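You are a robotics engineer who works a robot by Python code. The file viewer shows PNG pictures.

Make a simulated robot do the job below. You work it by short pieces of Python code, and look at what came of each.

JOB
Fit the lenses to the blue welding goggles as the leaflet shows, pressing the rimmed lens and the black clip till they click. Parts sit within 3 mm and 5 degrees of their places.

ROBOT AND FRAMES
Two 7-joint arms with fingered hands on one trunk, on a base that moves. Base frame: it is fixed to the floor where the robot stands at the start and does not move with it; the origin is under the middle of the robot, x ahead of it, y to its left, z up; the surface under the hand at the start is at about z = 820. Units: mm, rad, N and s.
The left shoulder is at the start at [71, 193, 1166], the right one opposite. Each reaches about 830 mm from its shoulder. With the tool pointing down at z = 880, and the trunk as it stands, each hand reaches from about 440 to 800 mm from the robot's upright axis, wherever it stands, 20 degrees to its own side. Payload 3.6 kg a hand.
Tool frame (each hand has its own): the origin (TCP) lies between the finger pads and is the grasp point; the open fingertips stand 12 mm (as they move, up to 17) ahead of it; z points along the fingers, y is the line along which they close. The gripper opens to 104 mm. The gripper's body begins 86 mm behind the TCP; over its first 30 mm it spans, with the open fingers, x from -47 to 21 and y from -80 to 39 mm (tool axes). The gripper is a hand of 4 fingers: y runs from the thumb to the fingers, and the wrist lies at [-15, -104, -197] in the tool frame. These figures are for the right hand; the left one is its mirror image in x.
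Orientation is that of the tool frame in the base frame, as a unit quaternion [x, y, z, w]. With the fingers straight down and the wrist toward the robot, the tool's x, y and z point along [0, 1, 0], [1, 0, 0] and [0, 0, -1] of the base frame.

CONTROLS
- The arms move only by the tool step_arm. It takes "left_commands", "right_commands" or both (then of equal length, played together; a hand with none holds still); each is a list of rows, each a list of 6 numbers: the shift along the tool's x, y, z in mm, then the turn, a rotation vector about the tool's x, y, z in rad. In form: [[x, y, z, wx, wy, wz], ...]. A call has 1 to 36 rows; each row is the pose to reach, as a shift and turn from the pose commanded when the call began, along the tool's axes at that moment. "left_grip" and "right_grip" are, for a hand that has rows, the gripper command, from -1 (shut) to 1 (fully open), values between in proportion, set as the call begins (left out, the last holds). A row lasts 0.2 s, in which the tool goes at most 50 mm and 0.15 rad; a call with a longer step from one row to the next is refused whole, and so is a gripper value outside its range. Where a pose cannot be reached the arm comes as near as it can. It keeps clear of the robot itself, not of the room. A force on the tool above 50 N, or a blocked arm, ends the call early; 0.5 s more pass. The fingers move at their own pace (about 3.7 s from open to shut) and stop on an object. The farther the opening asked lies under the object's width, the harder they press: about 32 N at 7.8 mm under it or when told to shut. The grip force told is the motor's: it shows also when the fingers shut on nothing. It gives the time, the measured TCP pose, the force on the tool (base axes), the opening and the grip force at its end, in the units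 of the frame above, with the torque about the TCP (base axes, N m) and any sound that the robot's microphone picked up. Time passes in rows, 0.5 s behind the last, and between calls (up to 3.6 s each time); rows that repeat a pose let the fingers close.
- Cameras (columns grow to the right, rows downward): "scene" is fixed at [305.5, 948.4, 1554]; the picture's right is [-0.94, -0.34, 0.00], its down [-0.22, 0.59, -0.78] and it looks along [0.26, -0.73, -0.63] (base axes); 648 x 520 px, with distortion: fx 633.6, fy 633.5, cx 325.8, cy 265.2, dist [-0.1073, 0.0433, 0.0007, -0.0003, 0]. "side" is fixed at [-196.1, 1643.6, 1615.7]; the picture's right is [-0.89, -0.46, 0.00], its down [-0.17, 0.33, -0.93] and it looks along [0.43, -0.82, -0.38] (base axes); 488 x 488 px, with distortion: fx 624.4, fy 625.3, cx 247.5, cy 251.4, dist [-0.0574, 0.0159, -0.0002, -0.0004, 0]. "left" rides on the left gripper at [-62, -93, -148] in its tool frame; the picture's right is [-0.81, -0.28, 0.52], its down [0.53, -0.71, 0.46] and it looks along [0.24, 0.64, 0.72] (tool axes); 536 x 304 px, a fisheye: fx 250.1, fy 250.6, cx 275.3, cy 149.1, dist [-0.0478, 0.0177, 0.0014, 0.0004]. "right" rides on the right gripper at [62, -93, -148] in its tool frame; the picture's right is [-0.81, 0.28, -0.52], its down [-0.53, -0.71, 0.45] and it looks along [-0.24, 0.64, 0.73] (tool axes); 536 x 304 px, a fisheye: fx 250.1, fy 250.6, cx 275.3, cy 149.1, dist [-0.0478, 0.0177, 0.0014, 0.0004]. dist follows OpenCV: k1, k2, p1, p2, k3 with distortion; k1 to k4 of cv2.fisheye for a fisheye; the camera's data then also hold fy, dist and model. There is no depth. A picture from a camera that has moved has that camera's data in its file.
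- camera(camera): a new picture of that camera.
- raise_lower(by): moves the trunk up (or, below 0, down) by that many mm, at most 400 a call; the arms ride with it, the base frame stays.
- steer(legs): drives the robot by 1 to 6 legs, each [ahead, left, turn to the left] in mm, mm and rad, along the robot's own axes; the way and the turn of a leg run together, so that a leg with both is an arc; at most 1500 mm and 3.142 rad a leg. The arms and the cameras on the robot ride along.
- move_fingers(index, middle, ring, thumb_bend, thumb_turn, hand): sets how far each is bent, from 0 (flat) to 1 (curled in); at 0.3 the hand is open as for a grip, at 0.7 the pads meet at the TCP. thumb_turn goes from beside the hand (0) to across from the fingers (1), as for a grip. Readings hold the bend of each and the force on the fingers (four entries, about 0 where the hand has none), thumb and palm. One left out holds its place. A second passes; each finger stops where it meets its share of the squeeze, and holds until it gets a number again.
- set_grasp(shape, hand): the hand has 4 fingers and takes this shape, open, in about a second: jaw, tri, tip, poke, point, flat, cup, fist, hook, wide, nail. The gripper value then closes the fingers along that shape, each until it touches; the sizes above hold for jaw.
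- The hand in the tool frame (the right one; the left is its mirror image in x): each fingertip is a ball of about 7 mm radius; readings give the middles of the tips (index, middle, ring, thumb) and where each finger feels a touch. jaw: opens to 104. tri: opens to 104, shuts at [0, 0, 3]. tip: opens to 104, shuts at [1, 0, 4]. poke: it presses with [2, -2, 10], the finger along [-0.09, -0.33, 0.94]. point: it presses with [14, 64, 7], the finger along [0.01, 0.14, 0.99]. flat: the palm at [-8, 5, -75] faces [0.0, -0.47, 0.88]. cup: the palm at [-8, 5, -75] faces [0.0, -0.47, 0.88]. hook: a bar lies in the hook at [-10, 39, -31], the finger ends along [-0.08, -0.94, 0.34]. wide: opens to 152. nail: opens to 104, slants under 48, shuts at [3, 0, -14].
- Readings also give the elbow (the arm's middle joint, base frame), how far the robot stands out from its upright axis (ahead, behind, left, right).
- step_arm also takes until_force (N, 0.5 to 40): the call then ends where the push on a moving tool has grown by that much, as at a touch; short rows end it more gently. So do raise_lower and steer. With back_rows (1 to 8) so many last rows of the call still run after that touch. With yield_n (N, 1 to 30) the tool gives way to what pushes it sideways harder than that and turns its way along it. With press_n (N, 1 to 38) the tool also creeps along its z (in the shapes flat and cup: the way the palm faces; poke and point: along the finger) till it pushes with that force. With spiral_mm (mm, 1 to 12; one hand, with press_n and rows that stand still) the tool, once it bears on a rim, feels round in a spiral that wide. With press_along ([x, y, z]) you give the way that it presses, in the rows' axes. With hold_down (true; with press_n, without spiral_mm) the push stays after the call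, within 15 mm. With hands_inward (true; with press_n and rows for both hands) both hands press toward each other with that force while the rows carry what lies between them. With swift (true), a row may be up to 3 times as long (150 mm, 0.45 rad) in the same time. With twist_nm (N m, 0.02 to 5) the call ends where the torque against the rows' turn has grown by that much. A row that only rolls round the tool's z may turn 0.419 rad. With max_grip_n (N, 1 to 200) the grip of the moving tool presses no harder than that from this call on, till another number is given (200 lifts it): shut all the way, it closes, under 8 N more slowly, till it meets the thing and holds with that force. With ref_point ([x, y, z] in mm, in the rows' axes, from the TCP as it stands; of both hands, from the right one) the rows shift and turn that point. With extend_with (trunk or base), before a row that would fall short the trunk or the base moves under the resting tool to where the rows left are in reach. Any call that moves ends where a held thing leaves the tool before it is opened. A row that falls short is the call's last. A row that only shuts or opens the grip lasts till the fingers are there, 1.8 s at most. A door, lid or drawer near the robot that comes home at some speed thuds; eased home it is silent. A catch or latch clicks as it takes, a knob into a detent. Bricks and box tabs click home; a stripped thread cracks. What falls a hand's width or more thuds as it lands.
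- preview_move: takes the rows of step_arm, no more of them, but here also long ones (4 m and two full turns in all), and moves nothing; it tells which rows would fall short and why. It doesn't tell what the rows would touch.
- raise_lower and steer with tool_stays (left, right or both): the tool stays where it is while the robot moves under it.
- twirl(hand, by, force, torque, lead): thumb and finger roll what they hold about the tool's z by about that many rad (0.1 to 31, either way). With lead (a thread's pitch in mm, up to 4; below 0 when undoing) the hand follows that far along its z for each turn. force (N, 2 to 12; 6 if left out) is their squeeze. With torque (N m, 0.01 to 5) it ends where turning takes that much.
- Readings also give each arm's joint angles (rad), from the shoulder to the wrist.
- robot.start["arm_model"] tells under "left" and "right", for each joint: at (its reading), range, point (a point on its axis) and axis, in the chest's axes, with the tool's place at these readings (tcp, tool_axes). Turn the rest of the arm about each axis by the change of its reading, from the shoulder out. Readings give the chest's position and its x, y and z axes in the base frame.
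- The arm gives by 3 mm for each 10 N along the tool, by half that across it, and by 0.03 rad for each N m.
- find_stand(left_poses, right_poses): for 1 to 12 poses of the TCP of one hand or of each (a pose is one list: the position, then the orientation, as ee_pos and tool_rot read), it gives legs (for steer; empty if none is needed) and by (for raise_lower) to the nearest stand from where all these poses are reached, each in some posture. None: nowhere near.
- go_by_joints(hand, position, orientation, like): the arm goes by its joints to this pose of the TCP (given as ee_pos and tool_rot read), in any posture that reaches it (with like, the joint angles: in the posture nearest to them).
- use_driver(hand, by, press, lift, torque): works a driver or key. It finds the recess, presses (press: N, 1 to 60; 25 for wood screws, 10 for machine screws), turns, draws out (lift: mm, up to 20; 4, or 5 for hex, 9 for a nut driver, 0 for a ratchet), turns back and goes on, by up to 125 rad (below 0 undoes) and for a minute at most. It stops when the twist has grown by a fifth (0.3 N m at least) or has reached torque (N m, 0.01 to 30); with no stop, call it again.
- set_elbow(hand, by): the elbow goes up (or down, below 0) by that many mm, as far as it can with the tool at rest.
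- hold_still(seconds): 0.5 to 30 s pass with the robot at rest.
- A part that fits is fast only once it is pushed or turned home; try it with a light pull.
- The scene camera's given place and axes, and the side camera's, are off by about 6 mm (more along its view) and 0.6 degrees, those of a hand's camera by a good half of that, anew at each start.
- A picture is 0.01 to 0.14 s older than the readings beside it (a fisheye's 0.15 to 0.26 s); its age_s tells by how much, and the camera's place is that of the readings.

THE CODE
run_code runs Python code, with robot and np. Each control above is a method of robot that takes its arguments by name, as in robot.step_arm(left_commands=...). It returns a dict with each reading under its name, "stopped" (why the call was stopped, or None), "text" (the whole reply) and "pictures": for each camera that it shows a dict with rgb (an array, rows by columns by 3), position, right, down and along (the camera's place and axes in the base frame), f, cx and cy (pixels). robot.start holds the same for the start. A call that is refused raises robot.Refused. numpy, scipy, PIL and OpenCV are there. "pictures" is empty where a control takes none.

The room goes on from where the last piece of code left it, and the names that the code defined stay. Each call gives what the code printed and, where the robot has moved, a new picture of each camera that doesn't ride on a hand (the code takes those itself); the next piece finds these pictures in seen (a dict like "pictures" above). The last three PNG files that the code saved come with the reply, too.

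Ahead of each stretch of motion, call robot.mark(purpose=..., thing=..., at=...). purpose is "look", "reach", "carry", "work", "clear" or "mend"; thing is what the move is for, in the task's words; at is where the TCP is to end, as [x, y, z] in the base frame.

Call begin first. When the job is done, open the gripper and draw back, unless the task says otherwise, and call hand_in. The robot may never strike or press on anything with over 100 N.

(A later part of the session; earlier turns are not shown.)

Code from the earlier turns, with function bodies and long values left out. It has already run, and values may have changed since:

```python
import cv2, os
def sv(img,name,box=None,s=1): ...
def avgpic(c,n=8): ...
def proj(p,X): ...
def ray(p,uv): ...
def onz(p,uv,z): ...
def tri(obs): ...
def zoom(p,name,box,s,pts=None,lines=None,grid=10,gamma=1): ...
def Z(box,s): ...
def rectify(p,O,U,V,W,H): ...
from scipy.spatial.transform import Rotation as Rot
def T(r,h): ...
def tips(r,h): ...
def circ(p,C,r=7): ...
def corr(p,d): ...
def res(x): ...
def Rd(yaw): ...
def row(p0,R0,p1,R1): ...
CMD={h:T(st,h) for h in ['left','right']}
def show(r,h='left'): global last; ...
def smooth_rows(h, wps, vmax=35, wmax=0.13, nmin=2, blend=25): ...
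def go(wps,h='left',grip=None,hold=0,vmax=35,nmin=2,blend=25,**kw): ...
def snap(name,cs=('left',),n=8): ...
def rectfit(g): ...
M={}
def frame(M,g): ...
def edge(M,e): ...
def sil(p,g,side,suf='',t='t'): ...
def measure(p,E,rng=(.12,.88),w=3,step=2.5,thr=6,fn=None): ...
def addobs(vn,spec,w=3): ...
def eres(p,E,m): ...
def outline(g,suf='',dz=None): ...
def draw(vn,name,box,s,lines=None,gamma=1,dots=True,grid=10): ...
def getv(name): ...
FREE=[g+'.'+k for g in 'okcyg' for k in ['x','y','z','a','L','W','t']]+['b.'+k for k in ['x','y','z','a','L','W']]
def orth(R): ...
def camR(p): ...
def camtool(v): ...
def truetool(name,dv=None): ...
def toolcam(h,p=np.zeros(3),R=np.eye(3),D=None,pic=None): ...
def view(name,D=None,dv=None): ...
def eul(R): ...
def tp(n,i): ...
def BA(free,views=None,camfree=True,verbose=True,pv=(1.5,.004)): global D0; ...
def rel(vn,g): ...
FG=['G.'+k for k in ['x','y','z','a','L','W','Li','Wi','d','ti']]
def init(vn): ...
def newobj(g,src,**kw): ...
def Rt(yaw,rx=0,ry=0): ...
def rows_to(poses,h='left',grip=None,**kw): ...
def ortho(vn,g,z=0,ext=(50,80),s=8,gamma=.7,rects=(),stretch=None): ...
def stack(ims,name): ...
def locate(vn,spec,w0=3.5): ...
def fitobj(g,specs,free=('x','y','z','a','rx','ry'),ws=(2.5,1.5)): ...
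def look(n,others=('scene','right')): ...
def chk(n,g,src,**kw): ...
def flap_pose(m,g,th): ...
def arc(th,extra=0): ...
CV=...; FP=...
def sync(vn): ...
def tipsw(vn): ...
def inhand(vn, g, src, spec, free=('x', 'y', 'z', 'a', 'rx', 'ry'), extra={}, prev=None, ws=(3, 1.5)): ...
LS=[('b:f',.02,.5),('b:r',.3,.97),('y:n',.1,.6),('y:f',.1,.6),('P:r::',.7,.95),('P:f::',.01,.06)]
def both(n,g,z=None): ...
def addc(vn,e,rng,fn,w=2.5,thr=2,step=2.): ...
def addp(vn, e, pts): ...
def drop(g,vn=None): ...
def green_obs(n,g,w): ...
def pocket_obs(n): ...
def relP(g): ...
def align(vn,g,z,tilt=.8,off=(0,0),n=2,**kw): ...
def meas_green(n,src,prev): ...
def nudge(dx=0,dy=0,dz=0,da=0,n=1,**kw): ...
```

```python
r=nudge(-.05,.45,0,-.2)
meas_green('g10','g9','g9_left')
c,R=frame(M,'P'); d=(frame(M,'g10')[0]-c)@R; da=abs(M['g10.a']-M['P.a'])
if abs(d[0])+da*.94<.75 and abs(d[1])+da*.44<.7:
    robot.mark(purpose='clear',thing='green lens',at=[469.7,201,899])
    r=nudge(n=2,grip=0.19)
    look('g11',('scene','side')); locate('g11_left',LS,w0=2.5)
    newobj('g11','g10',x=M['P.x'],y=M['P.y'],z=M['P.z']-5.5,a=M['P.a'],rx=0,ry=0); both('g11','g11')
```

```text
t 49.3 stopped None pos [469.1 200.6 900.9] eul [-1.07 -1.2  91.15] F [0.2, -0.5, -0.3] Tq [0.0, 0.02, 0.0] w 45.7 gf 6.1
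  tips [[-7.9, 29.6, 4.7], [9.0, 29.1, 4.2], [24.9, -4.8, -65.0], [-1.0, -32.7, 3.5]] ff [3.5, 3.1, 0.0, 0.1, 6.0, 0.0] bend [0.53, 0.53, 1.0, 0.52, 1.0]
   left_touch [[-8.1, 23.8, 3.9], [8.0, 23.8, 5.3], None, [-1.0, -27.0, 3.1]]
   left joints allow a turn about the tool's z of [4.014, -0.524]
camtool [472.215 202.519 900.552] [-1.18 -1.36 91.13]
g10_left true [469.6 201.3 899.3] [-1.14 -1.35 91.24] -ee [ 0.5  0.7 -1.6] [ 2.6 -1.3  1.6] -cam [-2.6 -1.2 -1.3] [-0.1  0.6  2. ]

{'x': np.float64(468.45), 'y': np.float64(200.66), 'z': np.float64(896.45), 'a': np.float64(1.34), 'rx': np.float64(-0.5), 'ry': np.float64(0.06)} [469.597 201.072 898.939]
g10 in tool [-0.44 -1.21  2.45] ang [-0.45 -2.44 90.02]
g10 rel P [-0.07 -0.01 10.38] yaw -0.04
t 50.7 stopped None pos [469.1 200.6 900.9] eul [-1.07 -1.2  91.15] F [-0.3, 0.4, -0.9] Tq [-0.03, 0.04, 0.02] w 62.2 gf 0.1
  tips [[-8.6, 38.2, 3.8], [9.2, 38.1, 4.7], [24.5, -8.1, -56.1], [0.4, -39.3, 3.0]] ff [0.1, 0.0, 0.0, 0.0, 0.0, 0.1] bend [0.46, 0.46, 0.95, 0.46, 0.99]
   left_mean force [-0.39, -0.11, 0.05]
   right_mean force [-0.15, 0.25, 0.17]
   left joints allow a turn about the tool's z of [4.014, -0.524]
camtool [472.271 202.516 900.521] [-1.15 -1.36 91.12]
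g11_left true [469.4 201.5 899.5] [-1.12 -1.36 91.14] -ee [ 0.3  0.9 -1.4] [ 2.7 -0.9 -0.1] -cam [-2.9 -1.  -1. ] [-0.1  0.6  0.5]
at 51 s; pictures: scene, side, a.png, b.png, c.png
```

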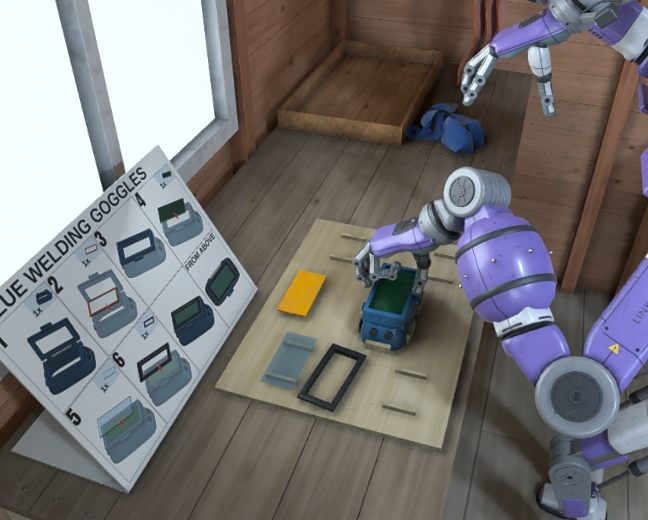

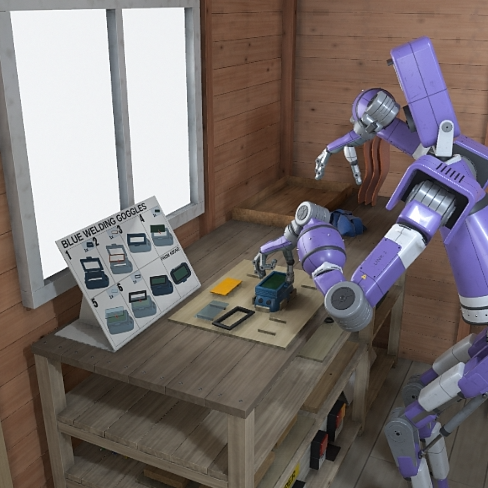

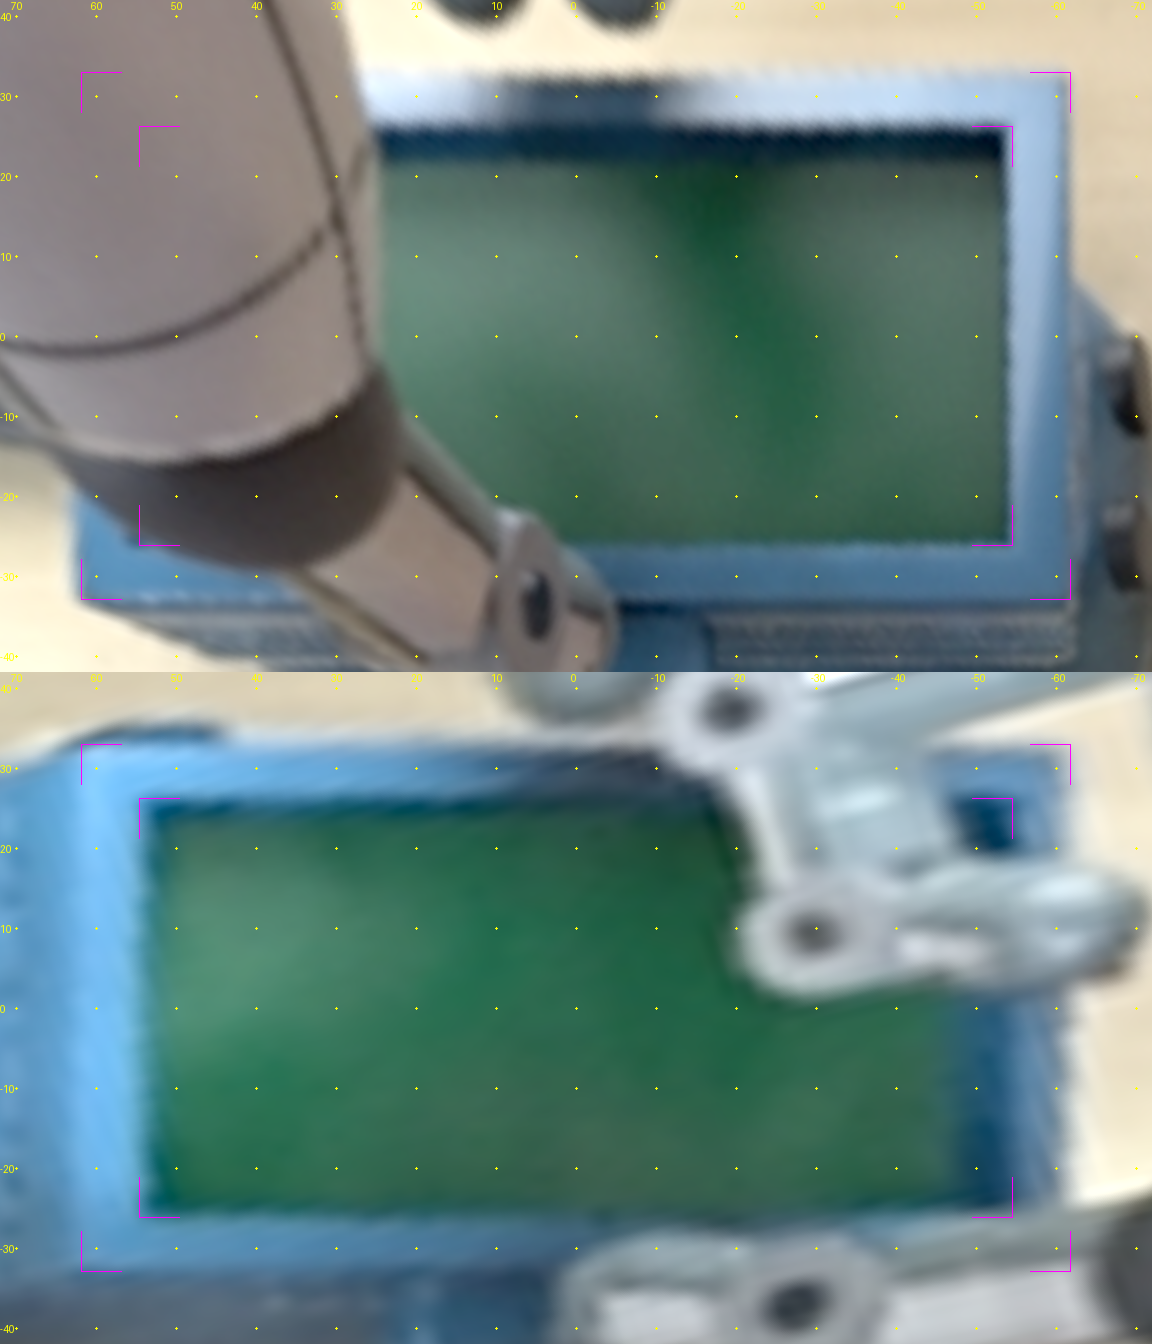

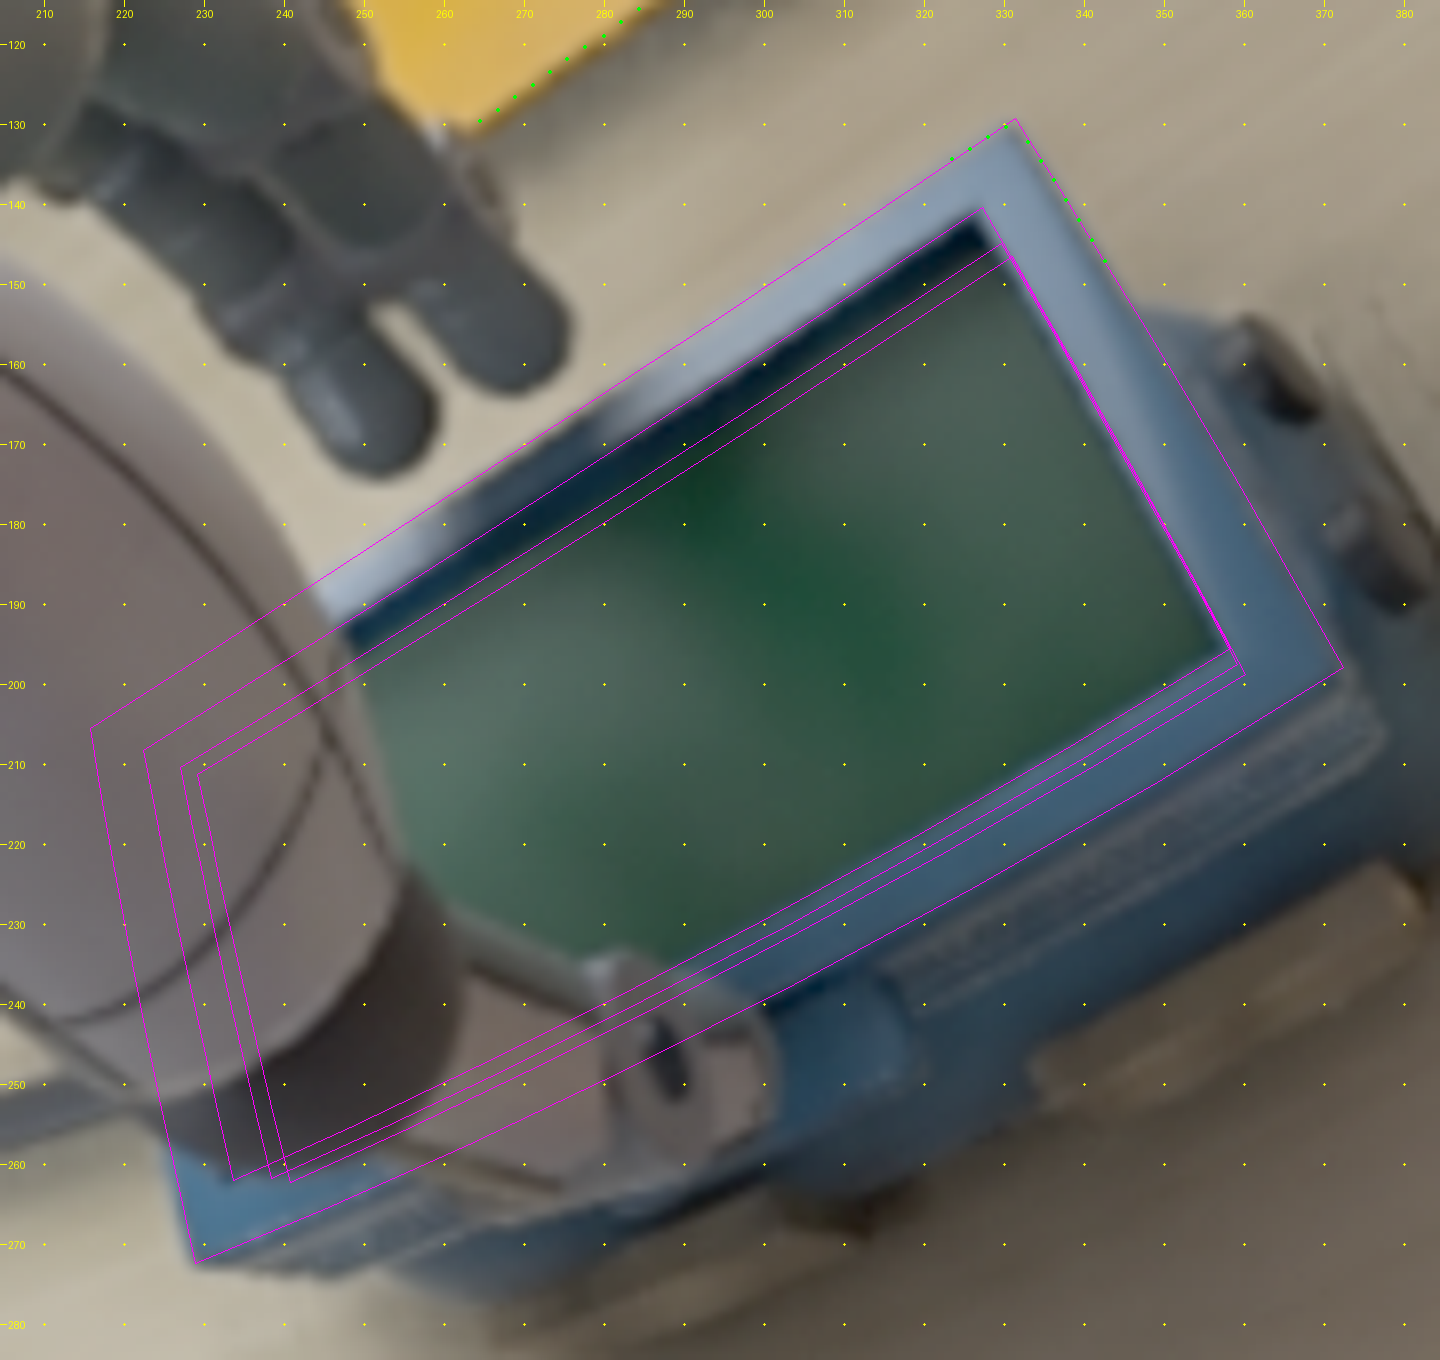

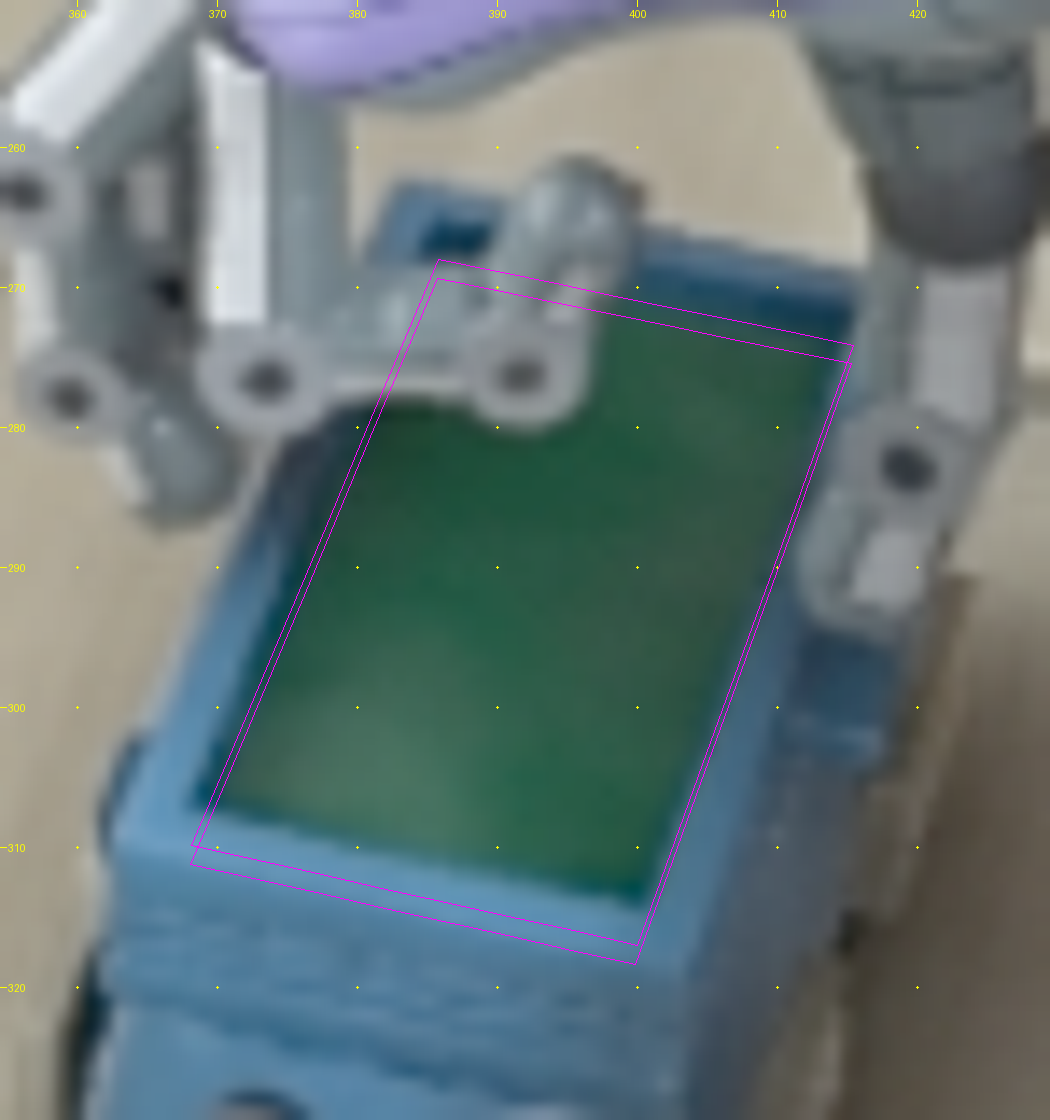

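```python
sync('g11_left')
robot.mark(purpose='reach',thing='clear lens',at=[587.7,351,839.5])
r=go([((472,204,922),Rt(91.3,-.8,-.8)),((584,346,905),Rt(91.45,-.5)),((587.8,351,854),Rt(91.45,-.5))],grip=.06,vmax=30,blend=22)
look('c1',('scene',))
draw('c1_left','a.png',(130,0,536,304),4,gamma=.7,lines=[outline(g) for g in 'ckby'])
draw('c1_scene','b.png',(245,290,375,420),8,gamma=.7,lines=[outline('c')])
```

```text
t 53.3 stopped None pos [588.  350.1 854.4] eul [-0.41 -0.08 91.46] F [0.0, -0.1, -0.4] Tq [0.02, 0.01, 0.0] w 54.9 gf 0.1
  tips [[-7.8, 35.2, 4.5], [8.8, 33.7, 3.6], [25.0, -6.9, -55.1], [-0.1, -35.1, 3.1]] ff [0.1, 0.0, 0.0, 0.0, 0.1, 0.0] bend [0.48, 0.49, 0.95, 0.49, 1.0]
   left joints allow a turn about the tool's z of [1.571, -2.269]
camtool [588.609 351.206 853.423] [-0.55 -0.12 91.53]
at 53 s; pictures: scene, side, a.png, b.png
```

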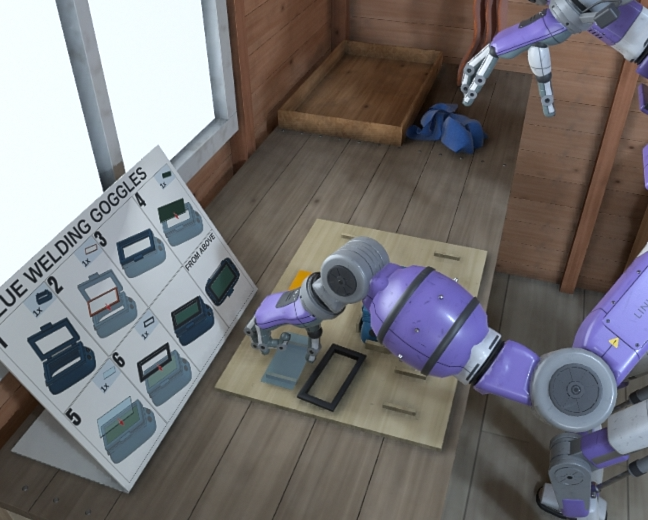

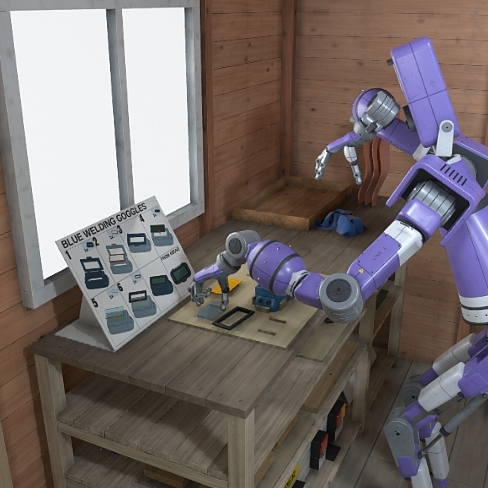

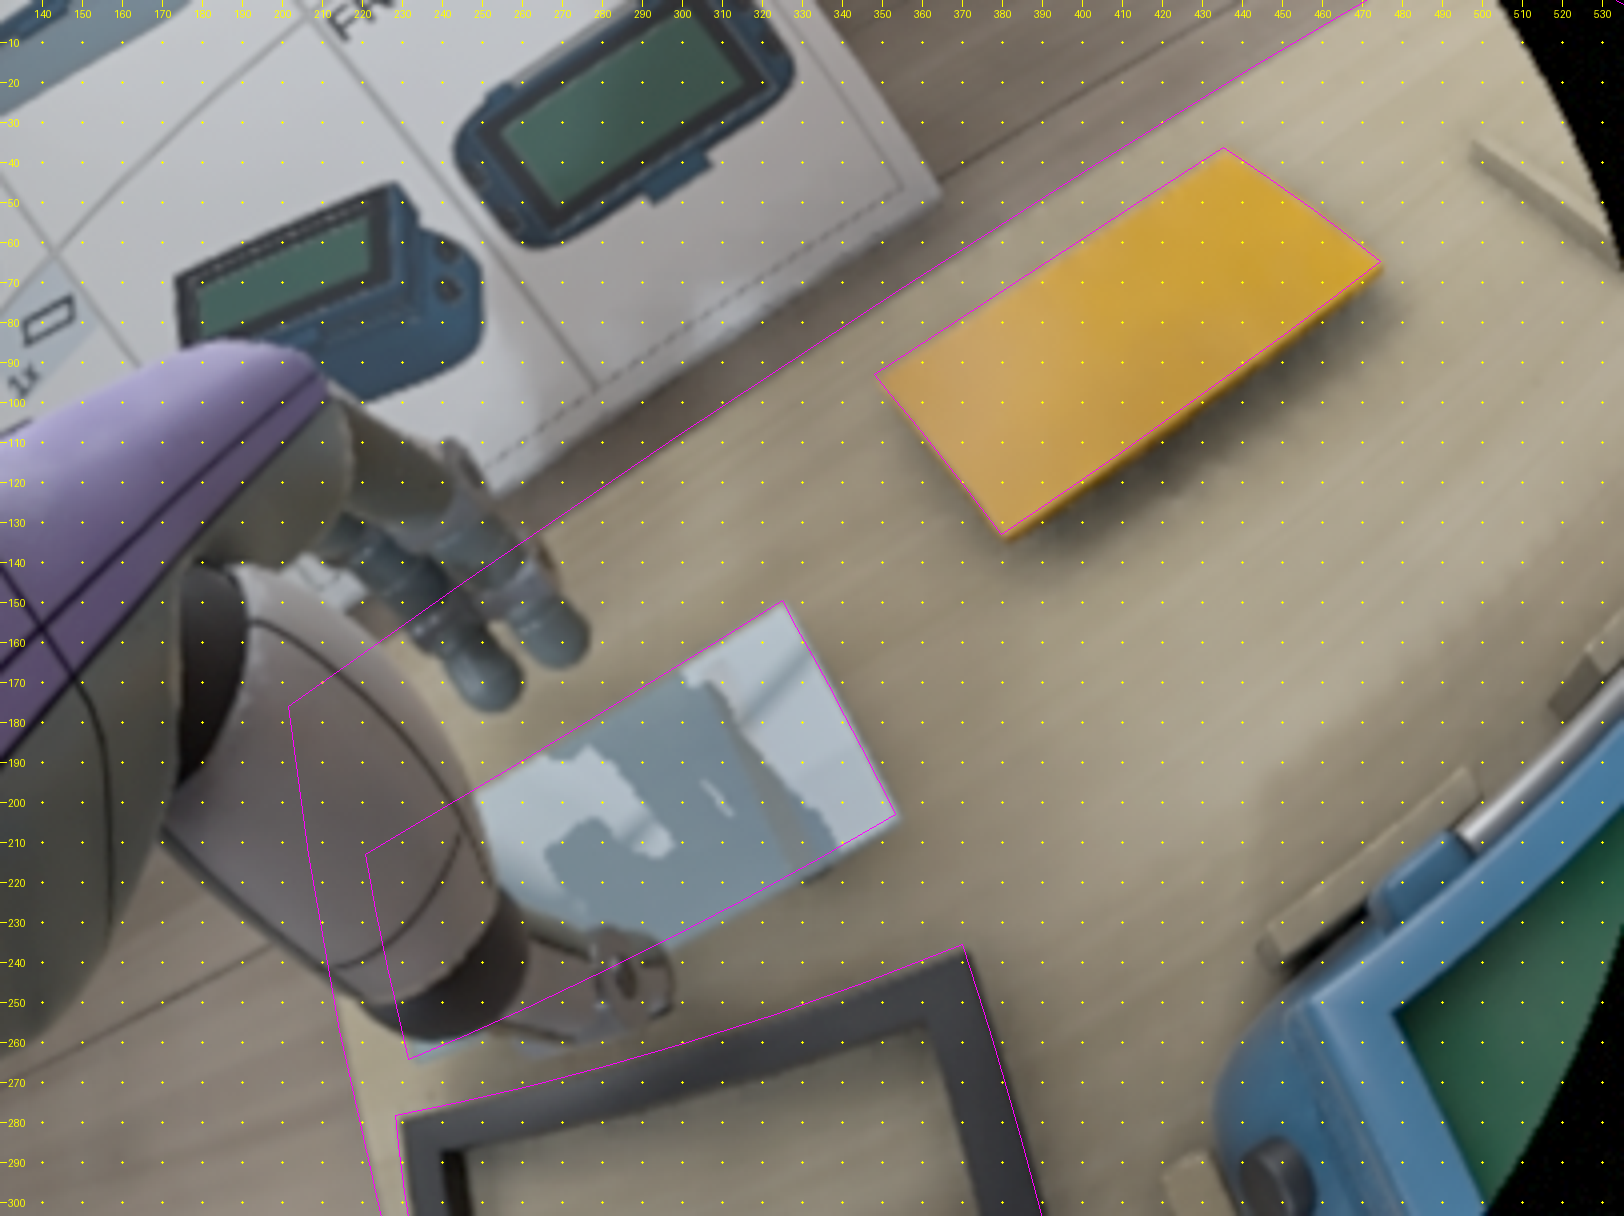

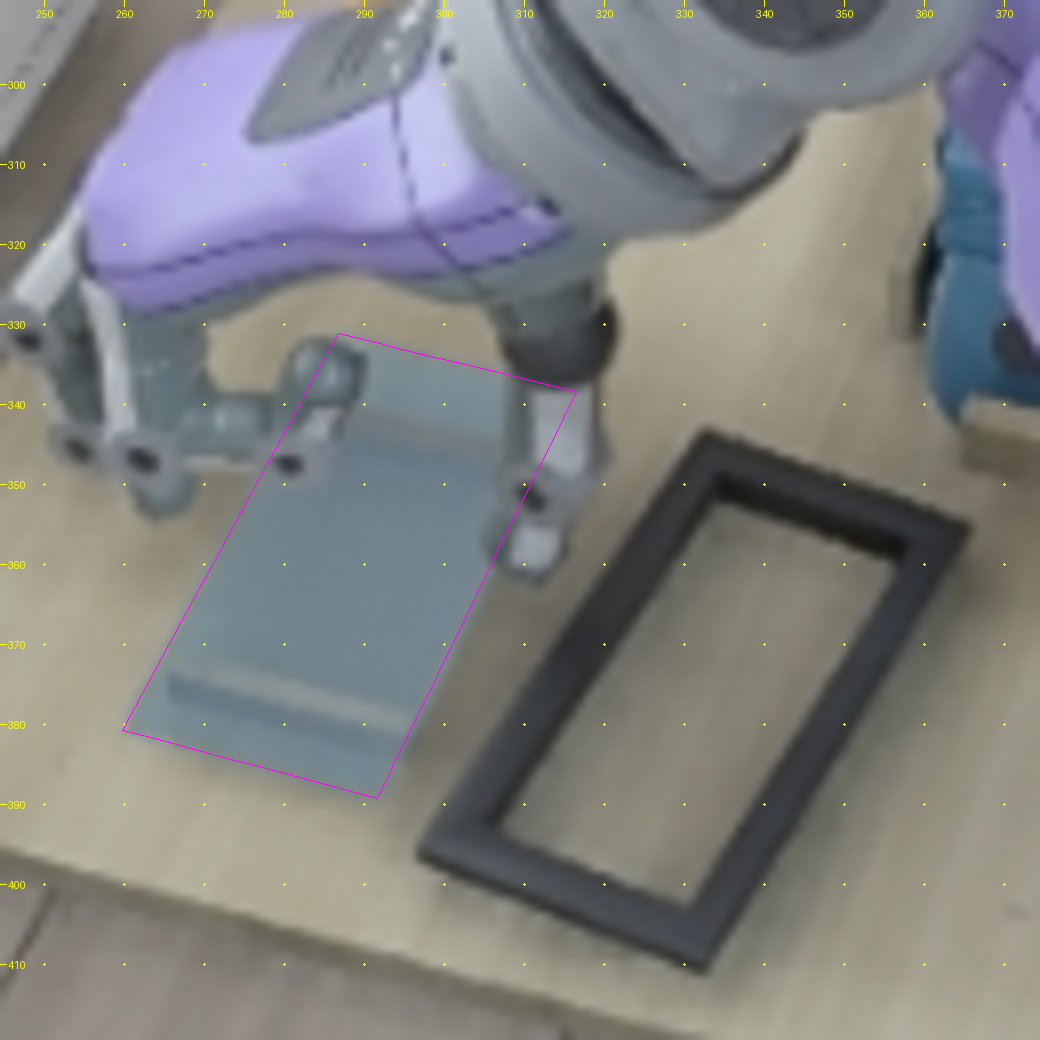

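```python
CL=[('b:f',.15,.78),('y:flr',.1,.9),('c:f',.05,.7),'c:r',('c:n',.2,.45),('k:f',.05,.95),('k:r',.4,.95),('k:l',.65,.95)]
locate('c1_left',CL,w0=2.5)
addobs('g11_left',[('P:f::',.05,.35),('P:f:p:',.05,.65),'P:r:p:',('P:n:p:',.05,.4),('P:l::',.03,.18)],w=1.5)
newobj('P0','P')
BA(FREE+FG+FP+['o1.'+k for k in 'xyza']+['g5.'+k for k in ['x','y','z','a','rx','ry']],views=CV+['g2_left','g5_left','g5_scene','g11_left','c1_left'],pv=(1.2,.003))
rel('c1_left','c'); print(tipsw('c1_left'))
th=tipsw('c1_left')[3]
for g in 'ck': c,R=frame(M,g); print(g,'thumb centre to edge',abs(((th-c)@R)[0])-M[g+'.W']/2)
```

```text
c1_left true [589.1 350.9 854.6] [-0.46 -0.14 91.46] -ee [1.1 0.8 0.2] [ 1.1 -0.9 -0. ] -cam [ 0.4 -0.3  1.2] [ 0.3  1.5 -1.3]

  off ('c1_left', ('c', 'n', '', 't'), (0.2, 0.45)) -0.58 14
{'scene': array([ 3.499,  2.264, -2.981,  0.001, -0.008,  0.002]), 'side': array([ 0.442,  0.299, -5.251, -0.   ,  0.   , -0.003]), 'left': array([ 4.043, -1.734,  6.553, -0.003,  0.007,  0.001]), 'right': array([-0.288,  0.336, -3.708, -0.003, -0.002,  0.001])}
c1_left true [589.  350.8 854.5] [-0.49 -0.11 91.47] -ee [1.  0.7 0.1] [ 0.6 -1.4  0.2] -cam [ 0.4 -0.4  1.1] [-0.2  1.  -1. ]
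f2_left true [445.9 200.3 898.5] [-0.15 -0.25  4.7 ] -ee [ 1.1 -0.4 -0.8] [-0.4 -0.5 -2. ] -cam [ 0.   0.8 -0.7] [ 2.  -0.2 -0.2]
g11_left true [469.4 201.5 899.2] [-1.16 -1.3  91.16] -ee [ 0.3  0.9 -1.7] [ 1.6 -1.6  0.2] -cam [-2.9 -1.  -1.3] [-1.2 -0.1  0.8]
g1_left true [593.7  55.4 883.7] [ 0.08  0.12 91.66] -ee [-0.8  1.5 -0.5] [-0.7 -0.  -2.1] -cam [-0.4 -1.3  0.1] [0.6 1.1 1. ]
g2_left true [594.3  52.3 841.1] [-1.09  0.3  91.59] -ee [-0.8 -0.2 -0.9] [-2.1  0.7 -0.5] -cam [-0.8 -0.   0.7] [ 0.8 -1.2 -0.9]
g5_left true [469.5 201.3 904.3] [-0.92 -0.18 91.57] -ee [ 0.4  0.6 -1.2] [ 0.6 -1.8 -1. ] -cam [-0.1  0.2  1.4] [ 0.7 -0.4  0. ]
h1_left true [401.8 350.1 905.5] [-0.17  0.03  2.08] -ee [-0.7  3.3  0.3] [-0.9 -3.6 14.2] -cam [-1.9  0.2  1.3] [-0.4  1.3 14.1]
h2_left true [404.4 349.  840.9] [-0.18  0.01  1.3 ] -ee [-0.2 -0.3 -0.1] [ 0.9  0.2 -1.3] -cam [-0.2 -0.2 -0.3] [0.9 0.5 0.7]
h4_left true [461.3 200.1 898.3] [-0.14  0.15  1.32] -ee [-0.2 -0.2 -0.1] [ 1.5  0.6 -1. ] -cam [-0.4 -0.3  0.6] [ 0.6  1.6 -0.8]
h5_left true [447.6 210.  896.9] [-0.23  0.07  6.33] -ee [-0.1 -0.8 -0.7] [ 0.  -1.1 -1.5] -cam [0.4 0.3 0.7] [ 0.9 -1.1  0.4]
s0_left true [ 350.   465.6 1086.6] [ 0.07  0.02 90.06] -ee [-0.4  0.4 -1. ] [-1.7 -0.1  1. ] -cam [-0.1 -0.4 -1.1] [-0.7  1.7  0.2]
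s0_right true [ 350.6   54.3 1161.7] [-0.1   0.02 90.01] -ee [-0.   0.1 -1.3] [-0.3  1.1  0.3] -cam [1.2 0.  0.8] [ 0.7 -0.7 -0.6]
o.x 405.79±0.34; o.y 349.31±0.39; o.z 838.31±0.60; o.a 1.50±0.18; o.L 108.25±0.39; o.W 50.93±0.26; o.t 0.92±0.68; k.x 513.70±0.33; k.y 360.77±0.32; k.z 834.63±0.52; k.a -6.35±0.19; k.L 118.05±0.41; k.W 59.07±0.41; k.t 3.41±0.69; c.x 585.74±0.39; c.y 354.82±0.36; c.z 836.47±0.51; c.a 1.39±0.23; c.L 108.75±0.41; c.W 50.84±0.32; c.t 0.51±0.50; y.x 624.60±0.37; y.y 205.69±0.44; y.z 837.96±0.51; y.a 1.54±0.22; y.L 107.60±0.45; y.W 50.75±0.42; y.t 0.56±0.44; g.x 593.62±0.37; g.y 54.34±0.44; g.z 837.54±0.47; g.a 1.63±0.22; g.L 107.66±0.42; g.W 50.72±0.21; g.t 2.89±0.32; b.x 509.40±0.27; b.y 202.54±0.30; b.z 826.88±0.43; b.a 1.53±0.08; b.L 460.06±0.64; b.W 340.19±0.56; G.x 469.44±0.30; G.y 201.78±0.34; G.z 873.99±0.50; G.a 1.77±0.39; G.L 123.65±0.50; G.W 66.65±0.59; G.Li 98.27±0.65; G.Wi 42.13±0.50; G.d 2.48±0.78; G.ti 11.60±0.61; P.x 468.57±0.25; P.y 200.92±0.42; P.z 886.30±0.43; P.a 1.35±0.16; P.L 123.91±0.31; P.W 65.69±0.31; P.Lp 109.06±0.27; P.Wp 52.31±0.22; o1.x 451.01±0.35; o1.y 210.06±0.57; o1.z 877.71±0.60; o1.a 6.19±0.19; g5.x 468.56±0.23; g5.y 200.42±0.46; g5.z 901.62±0.49; g5.a 2.78±0.19; g5.rx -1.27±0.24; g5.ry 0.19±0.40
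  off ('s0_right', ('G', 'f', 'i', 'ti'), (0.15, 0.7)) 0.58 7
  off ('g1_scene', ('g', 'n', '', 't'), (0.12, 0.88)) 0.5 8
  off ('g1_side', ('P', 'f', '', None), (0.22, 0.78)) -0.5 4
c in tool [ 4.04 -3.36 17.99] ang [ 0.3  -0.47 90.09]
[[624.474 343.946 850.262]
 [622.54  360.5   851.181]
 [581.041 375.527 909.563]
 [553.99  349.835 851.076]]
c thumb centre to edge 6.442147729238705
k thumb centre to edge 11.719276424478398
at 53 s; pictures: none, as the robot has not moved
```

```python
sync('c1_left'); R1=Rt(91.4,-.5,-.05)
r=rows_to([((587.2,351.5,852),R1),((587,351.6,848),R1),((587,351.6,844),R1),((587,351.6,841.2),R1),((587,351.6,839.8),R1)])
look('c2',('scene',))
locate('c2_left',[('b:f',.25,.78),('y:flr',.1,.9),('c:f',.05,.3),'c:r',('k:f',.05,.35),('k:r',.4,.95),('k:l',.65,.95)],w0=2.5)
rel('c2_left','c'); print(tipsw('c2_left'))
draw('c2_left','a.png',(190,100,400,304),6,gamma=.7,lines=[outline(g) for g in 'ck'])
draw('c2_scene','b.png',(245,290,375,420),7,gamma=.7,lines=[outline('c'),outline('k')])
```

```text
t 54.5 stopped None pos [587.3 350.9 840.5] eul [-0.57 -0.07 91.46] F [-0.4, 0.2, 2.1] Tq [-0.02, 0.11, 0.02] w 55.0 gf 0.1
  tips [[-7.8, 35.2, 4.5], [8.8, 33.7, 3.6], [25.0, -6.9, -55.1], [0.9, -35.8, 2.9]] ff [0.0, 0.0, 0.1, 0.0, 2.6, 0.0] bend [0.48, 0.49, 0.95, 0.49, 1.0]
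   left_touch [None, None, None, [-3.6, -40.5, 12.4]]
   left joints allow a turn about the tool's z of [1.396, -2.269]
camtool [586.264 352.833 839.662] [-0.5  -0.13 91.48]
c2_left true [586.  352.3 839.6] [-0.51 -0.11 91.5 ] -ee [-1.3  1.4 -0.9] [0.6 1.  0.7] -cam [-0.2 -0.5 -0. ] [-0.3 -0.2  0.4]

c in tool [ 2.49 -0.26  3.17] ang [ 0.32 -0.49 90.11]
[[621.469 345.468 835.439]
 [619.527 362.021 836.357]
 [577.995 377.028 894.721]
 [550.254 352.303 836.419]]
at 54 s; pictures: scene, side, a.png, b.png
```

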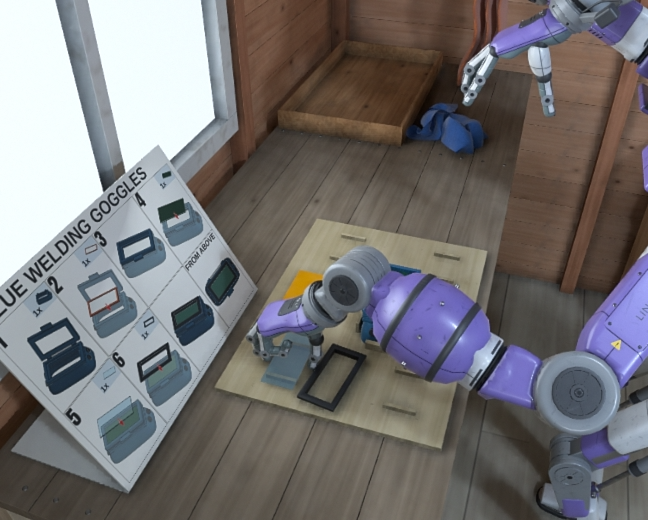

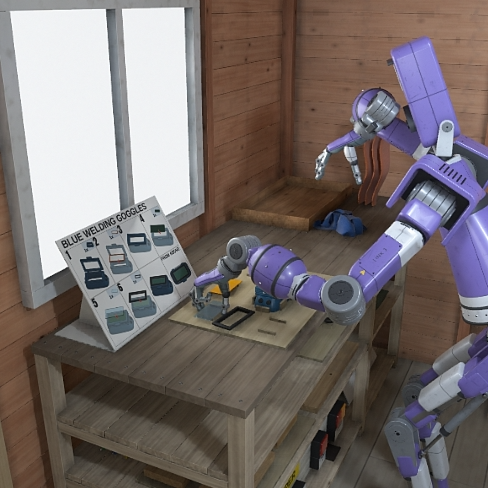

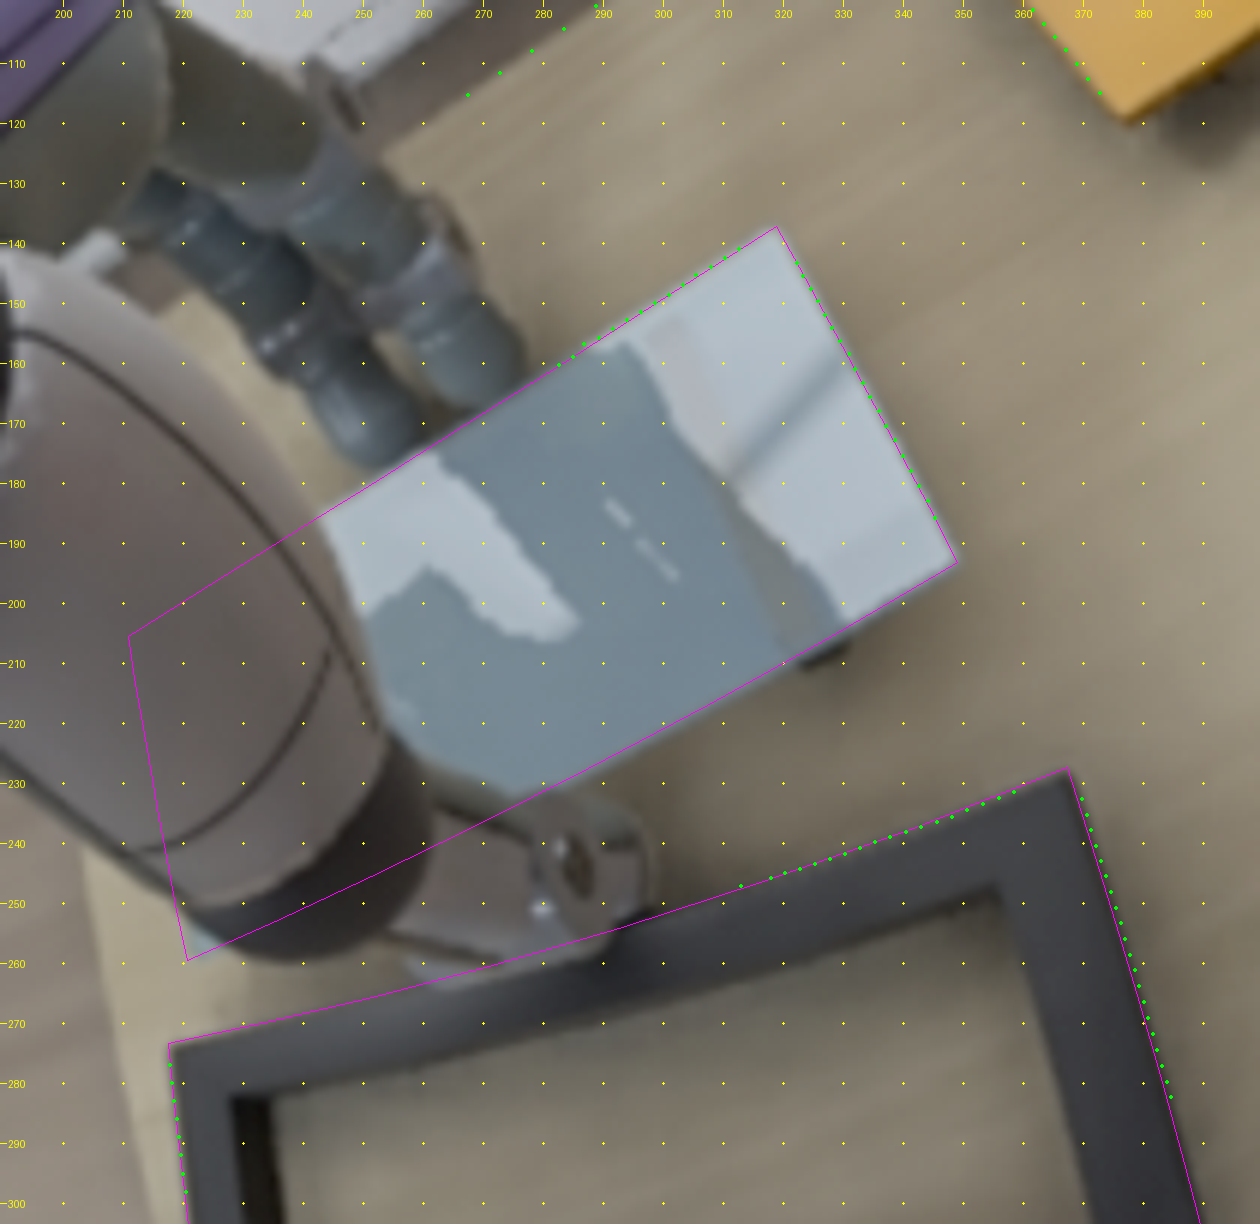

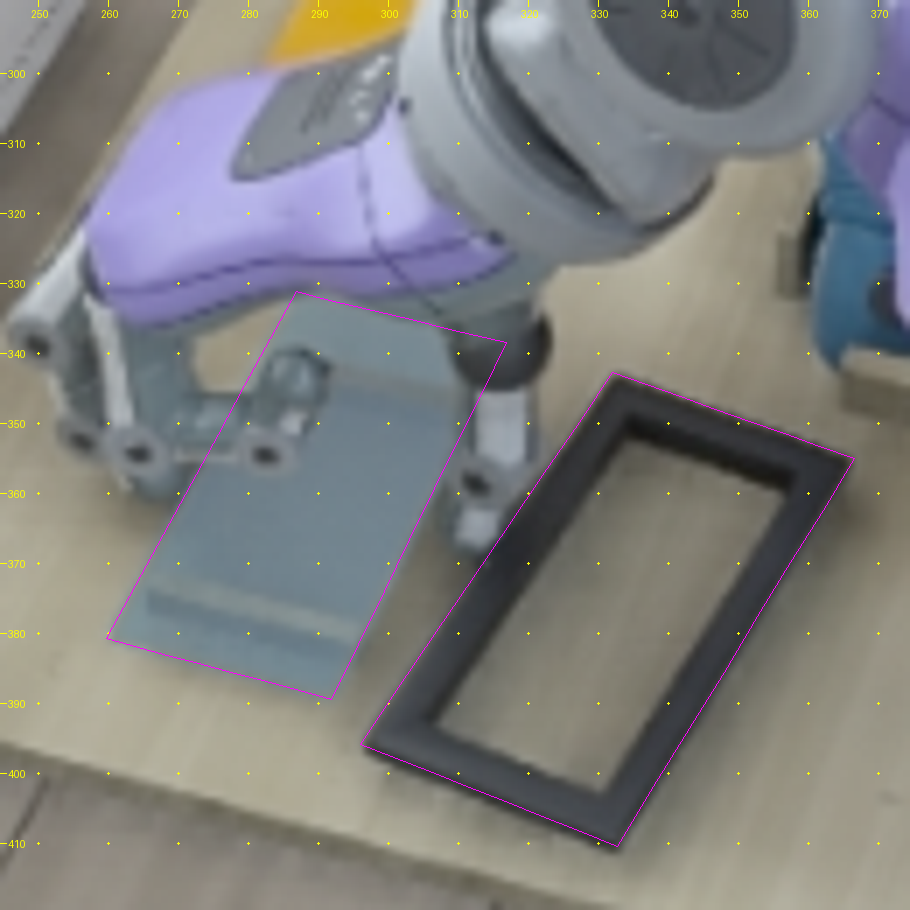

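```python
sync('c2_left'); r=nudge(.7,0,.3,n=3,grip=-0.15,max_grip_n=4)
look('c3',('scene',))
draw('c3_left','a.png',(190,100,400,304),5,gamma=.7)
if r['left_grasp_force']>2 and not r['stopped']:
    robot.mark(purpose='carry',thing='clear lens',at=[469.8,198.5,899.3])
    p=CMD['left'][0]; r=go([(p+[0,0,13],CMD['left'][1])],vmax=8)
    look('c4',('scene',))
    draw('c4_left','b.png',(190,100,400,304),5,gamma=.7)
    draw('c4_scene','c.png',(245,290,375,420),7,gamma=.7)
```

```text
t 55.7 stopped None pos [588.8 352.7 840.8] eul [-0.41 -0.08 91.46] F [-1.5, 0.3, 1.8] Tq [-0.04, 0.11, -0.02] w 47.4 gf 3.7
  tips [[-9.0, 30.4, 4.5], [8.7, 30.5, 4.2], [25.0, -5.6, -61.2], [0.4, -32.9, 3.5]] ff [1.6, 1.7, 0.0, 0.0, 5.9, 0.1] bend [0.52, 0.52, 0.99, 0.51, 1.0]
   left_mean force [-1.07, -0.1, 2.93]
   left_touch [[-9.2, 24.8, 3.4], [7.5, 24.2, 4.1], None, [-1.7, -31.3, 7.0]]
   right_mean force [0.05, -0.26, 0.13]
   left joints allow a turn about the tool's z of [1.571, -2.269]
camtool [587.2   353.008 841.248] [-0.43 -0.14 91.44]
t 56.9 stopped None pos [586.5 351.2 853.4] eul [-0.57 -0.07 91.46] F [-1.0, -0.3, -0.1] Tq [-0.03, 0.0, 0.0] w 47.4 gf 3.3
  tips [[-9.0, 30.4, 4.5], [8.7, 30.5, 4.2], [24.9, -6.2, -61.7], [-0.1, -31.6, 3.5]] ff [1.8, 1.8, 0.0, 0.0, 3.7, 0.0] bend [0.52, 0.52, 1.0, 0.52, 1.0]
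   left_touch [[-9.4, 25.1, 3.9], [7.9, 25.3, 4.4], None, [0.7, -25.8, 2.4]]
   left joints allow a turn about the tool's z of [1.571, -2.269]
camtool [587.644 353.051 852.147] [-0.6  -0.16 91.43]
at 57 s; pictures: scene, side, a.png, b.png, c.png
```

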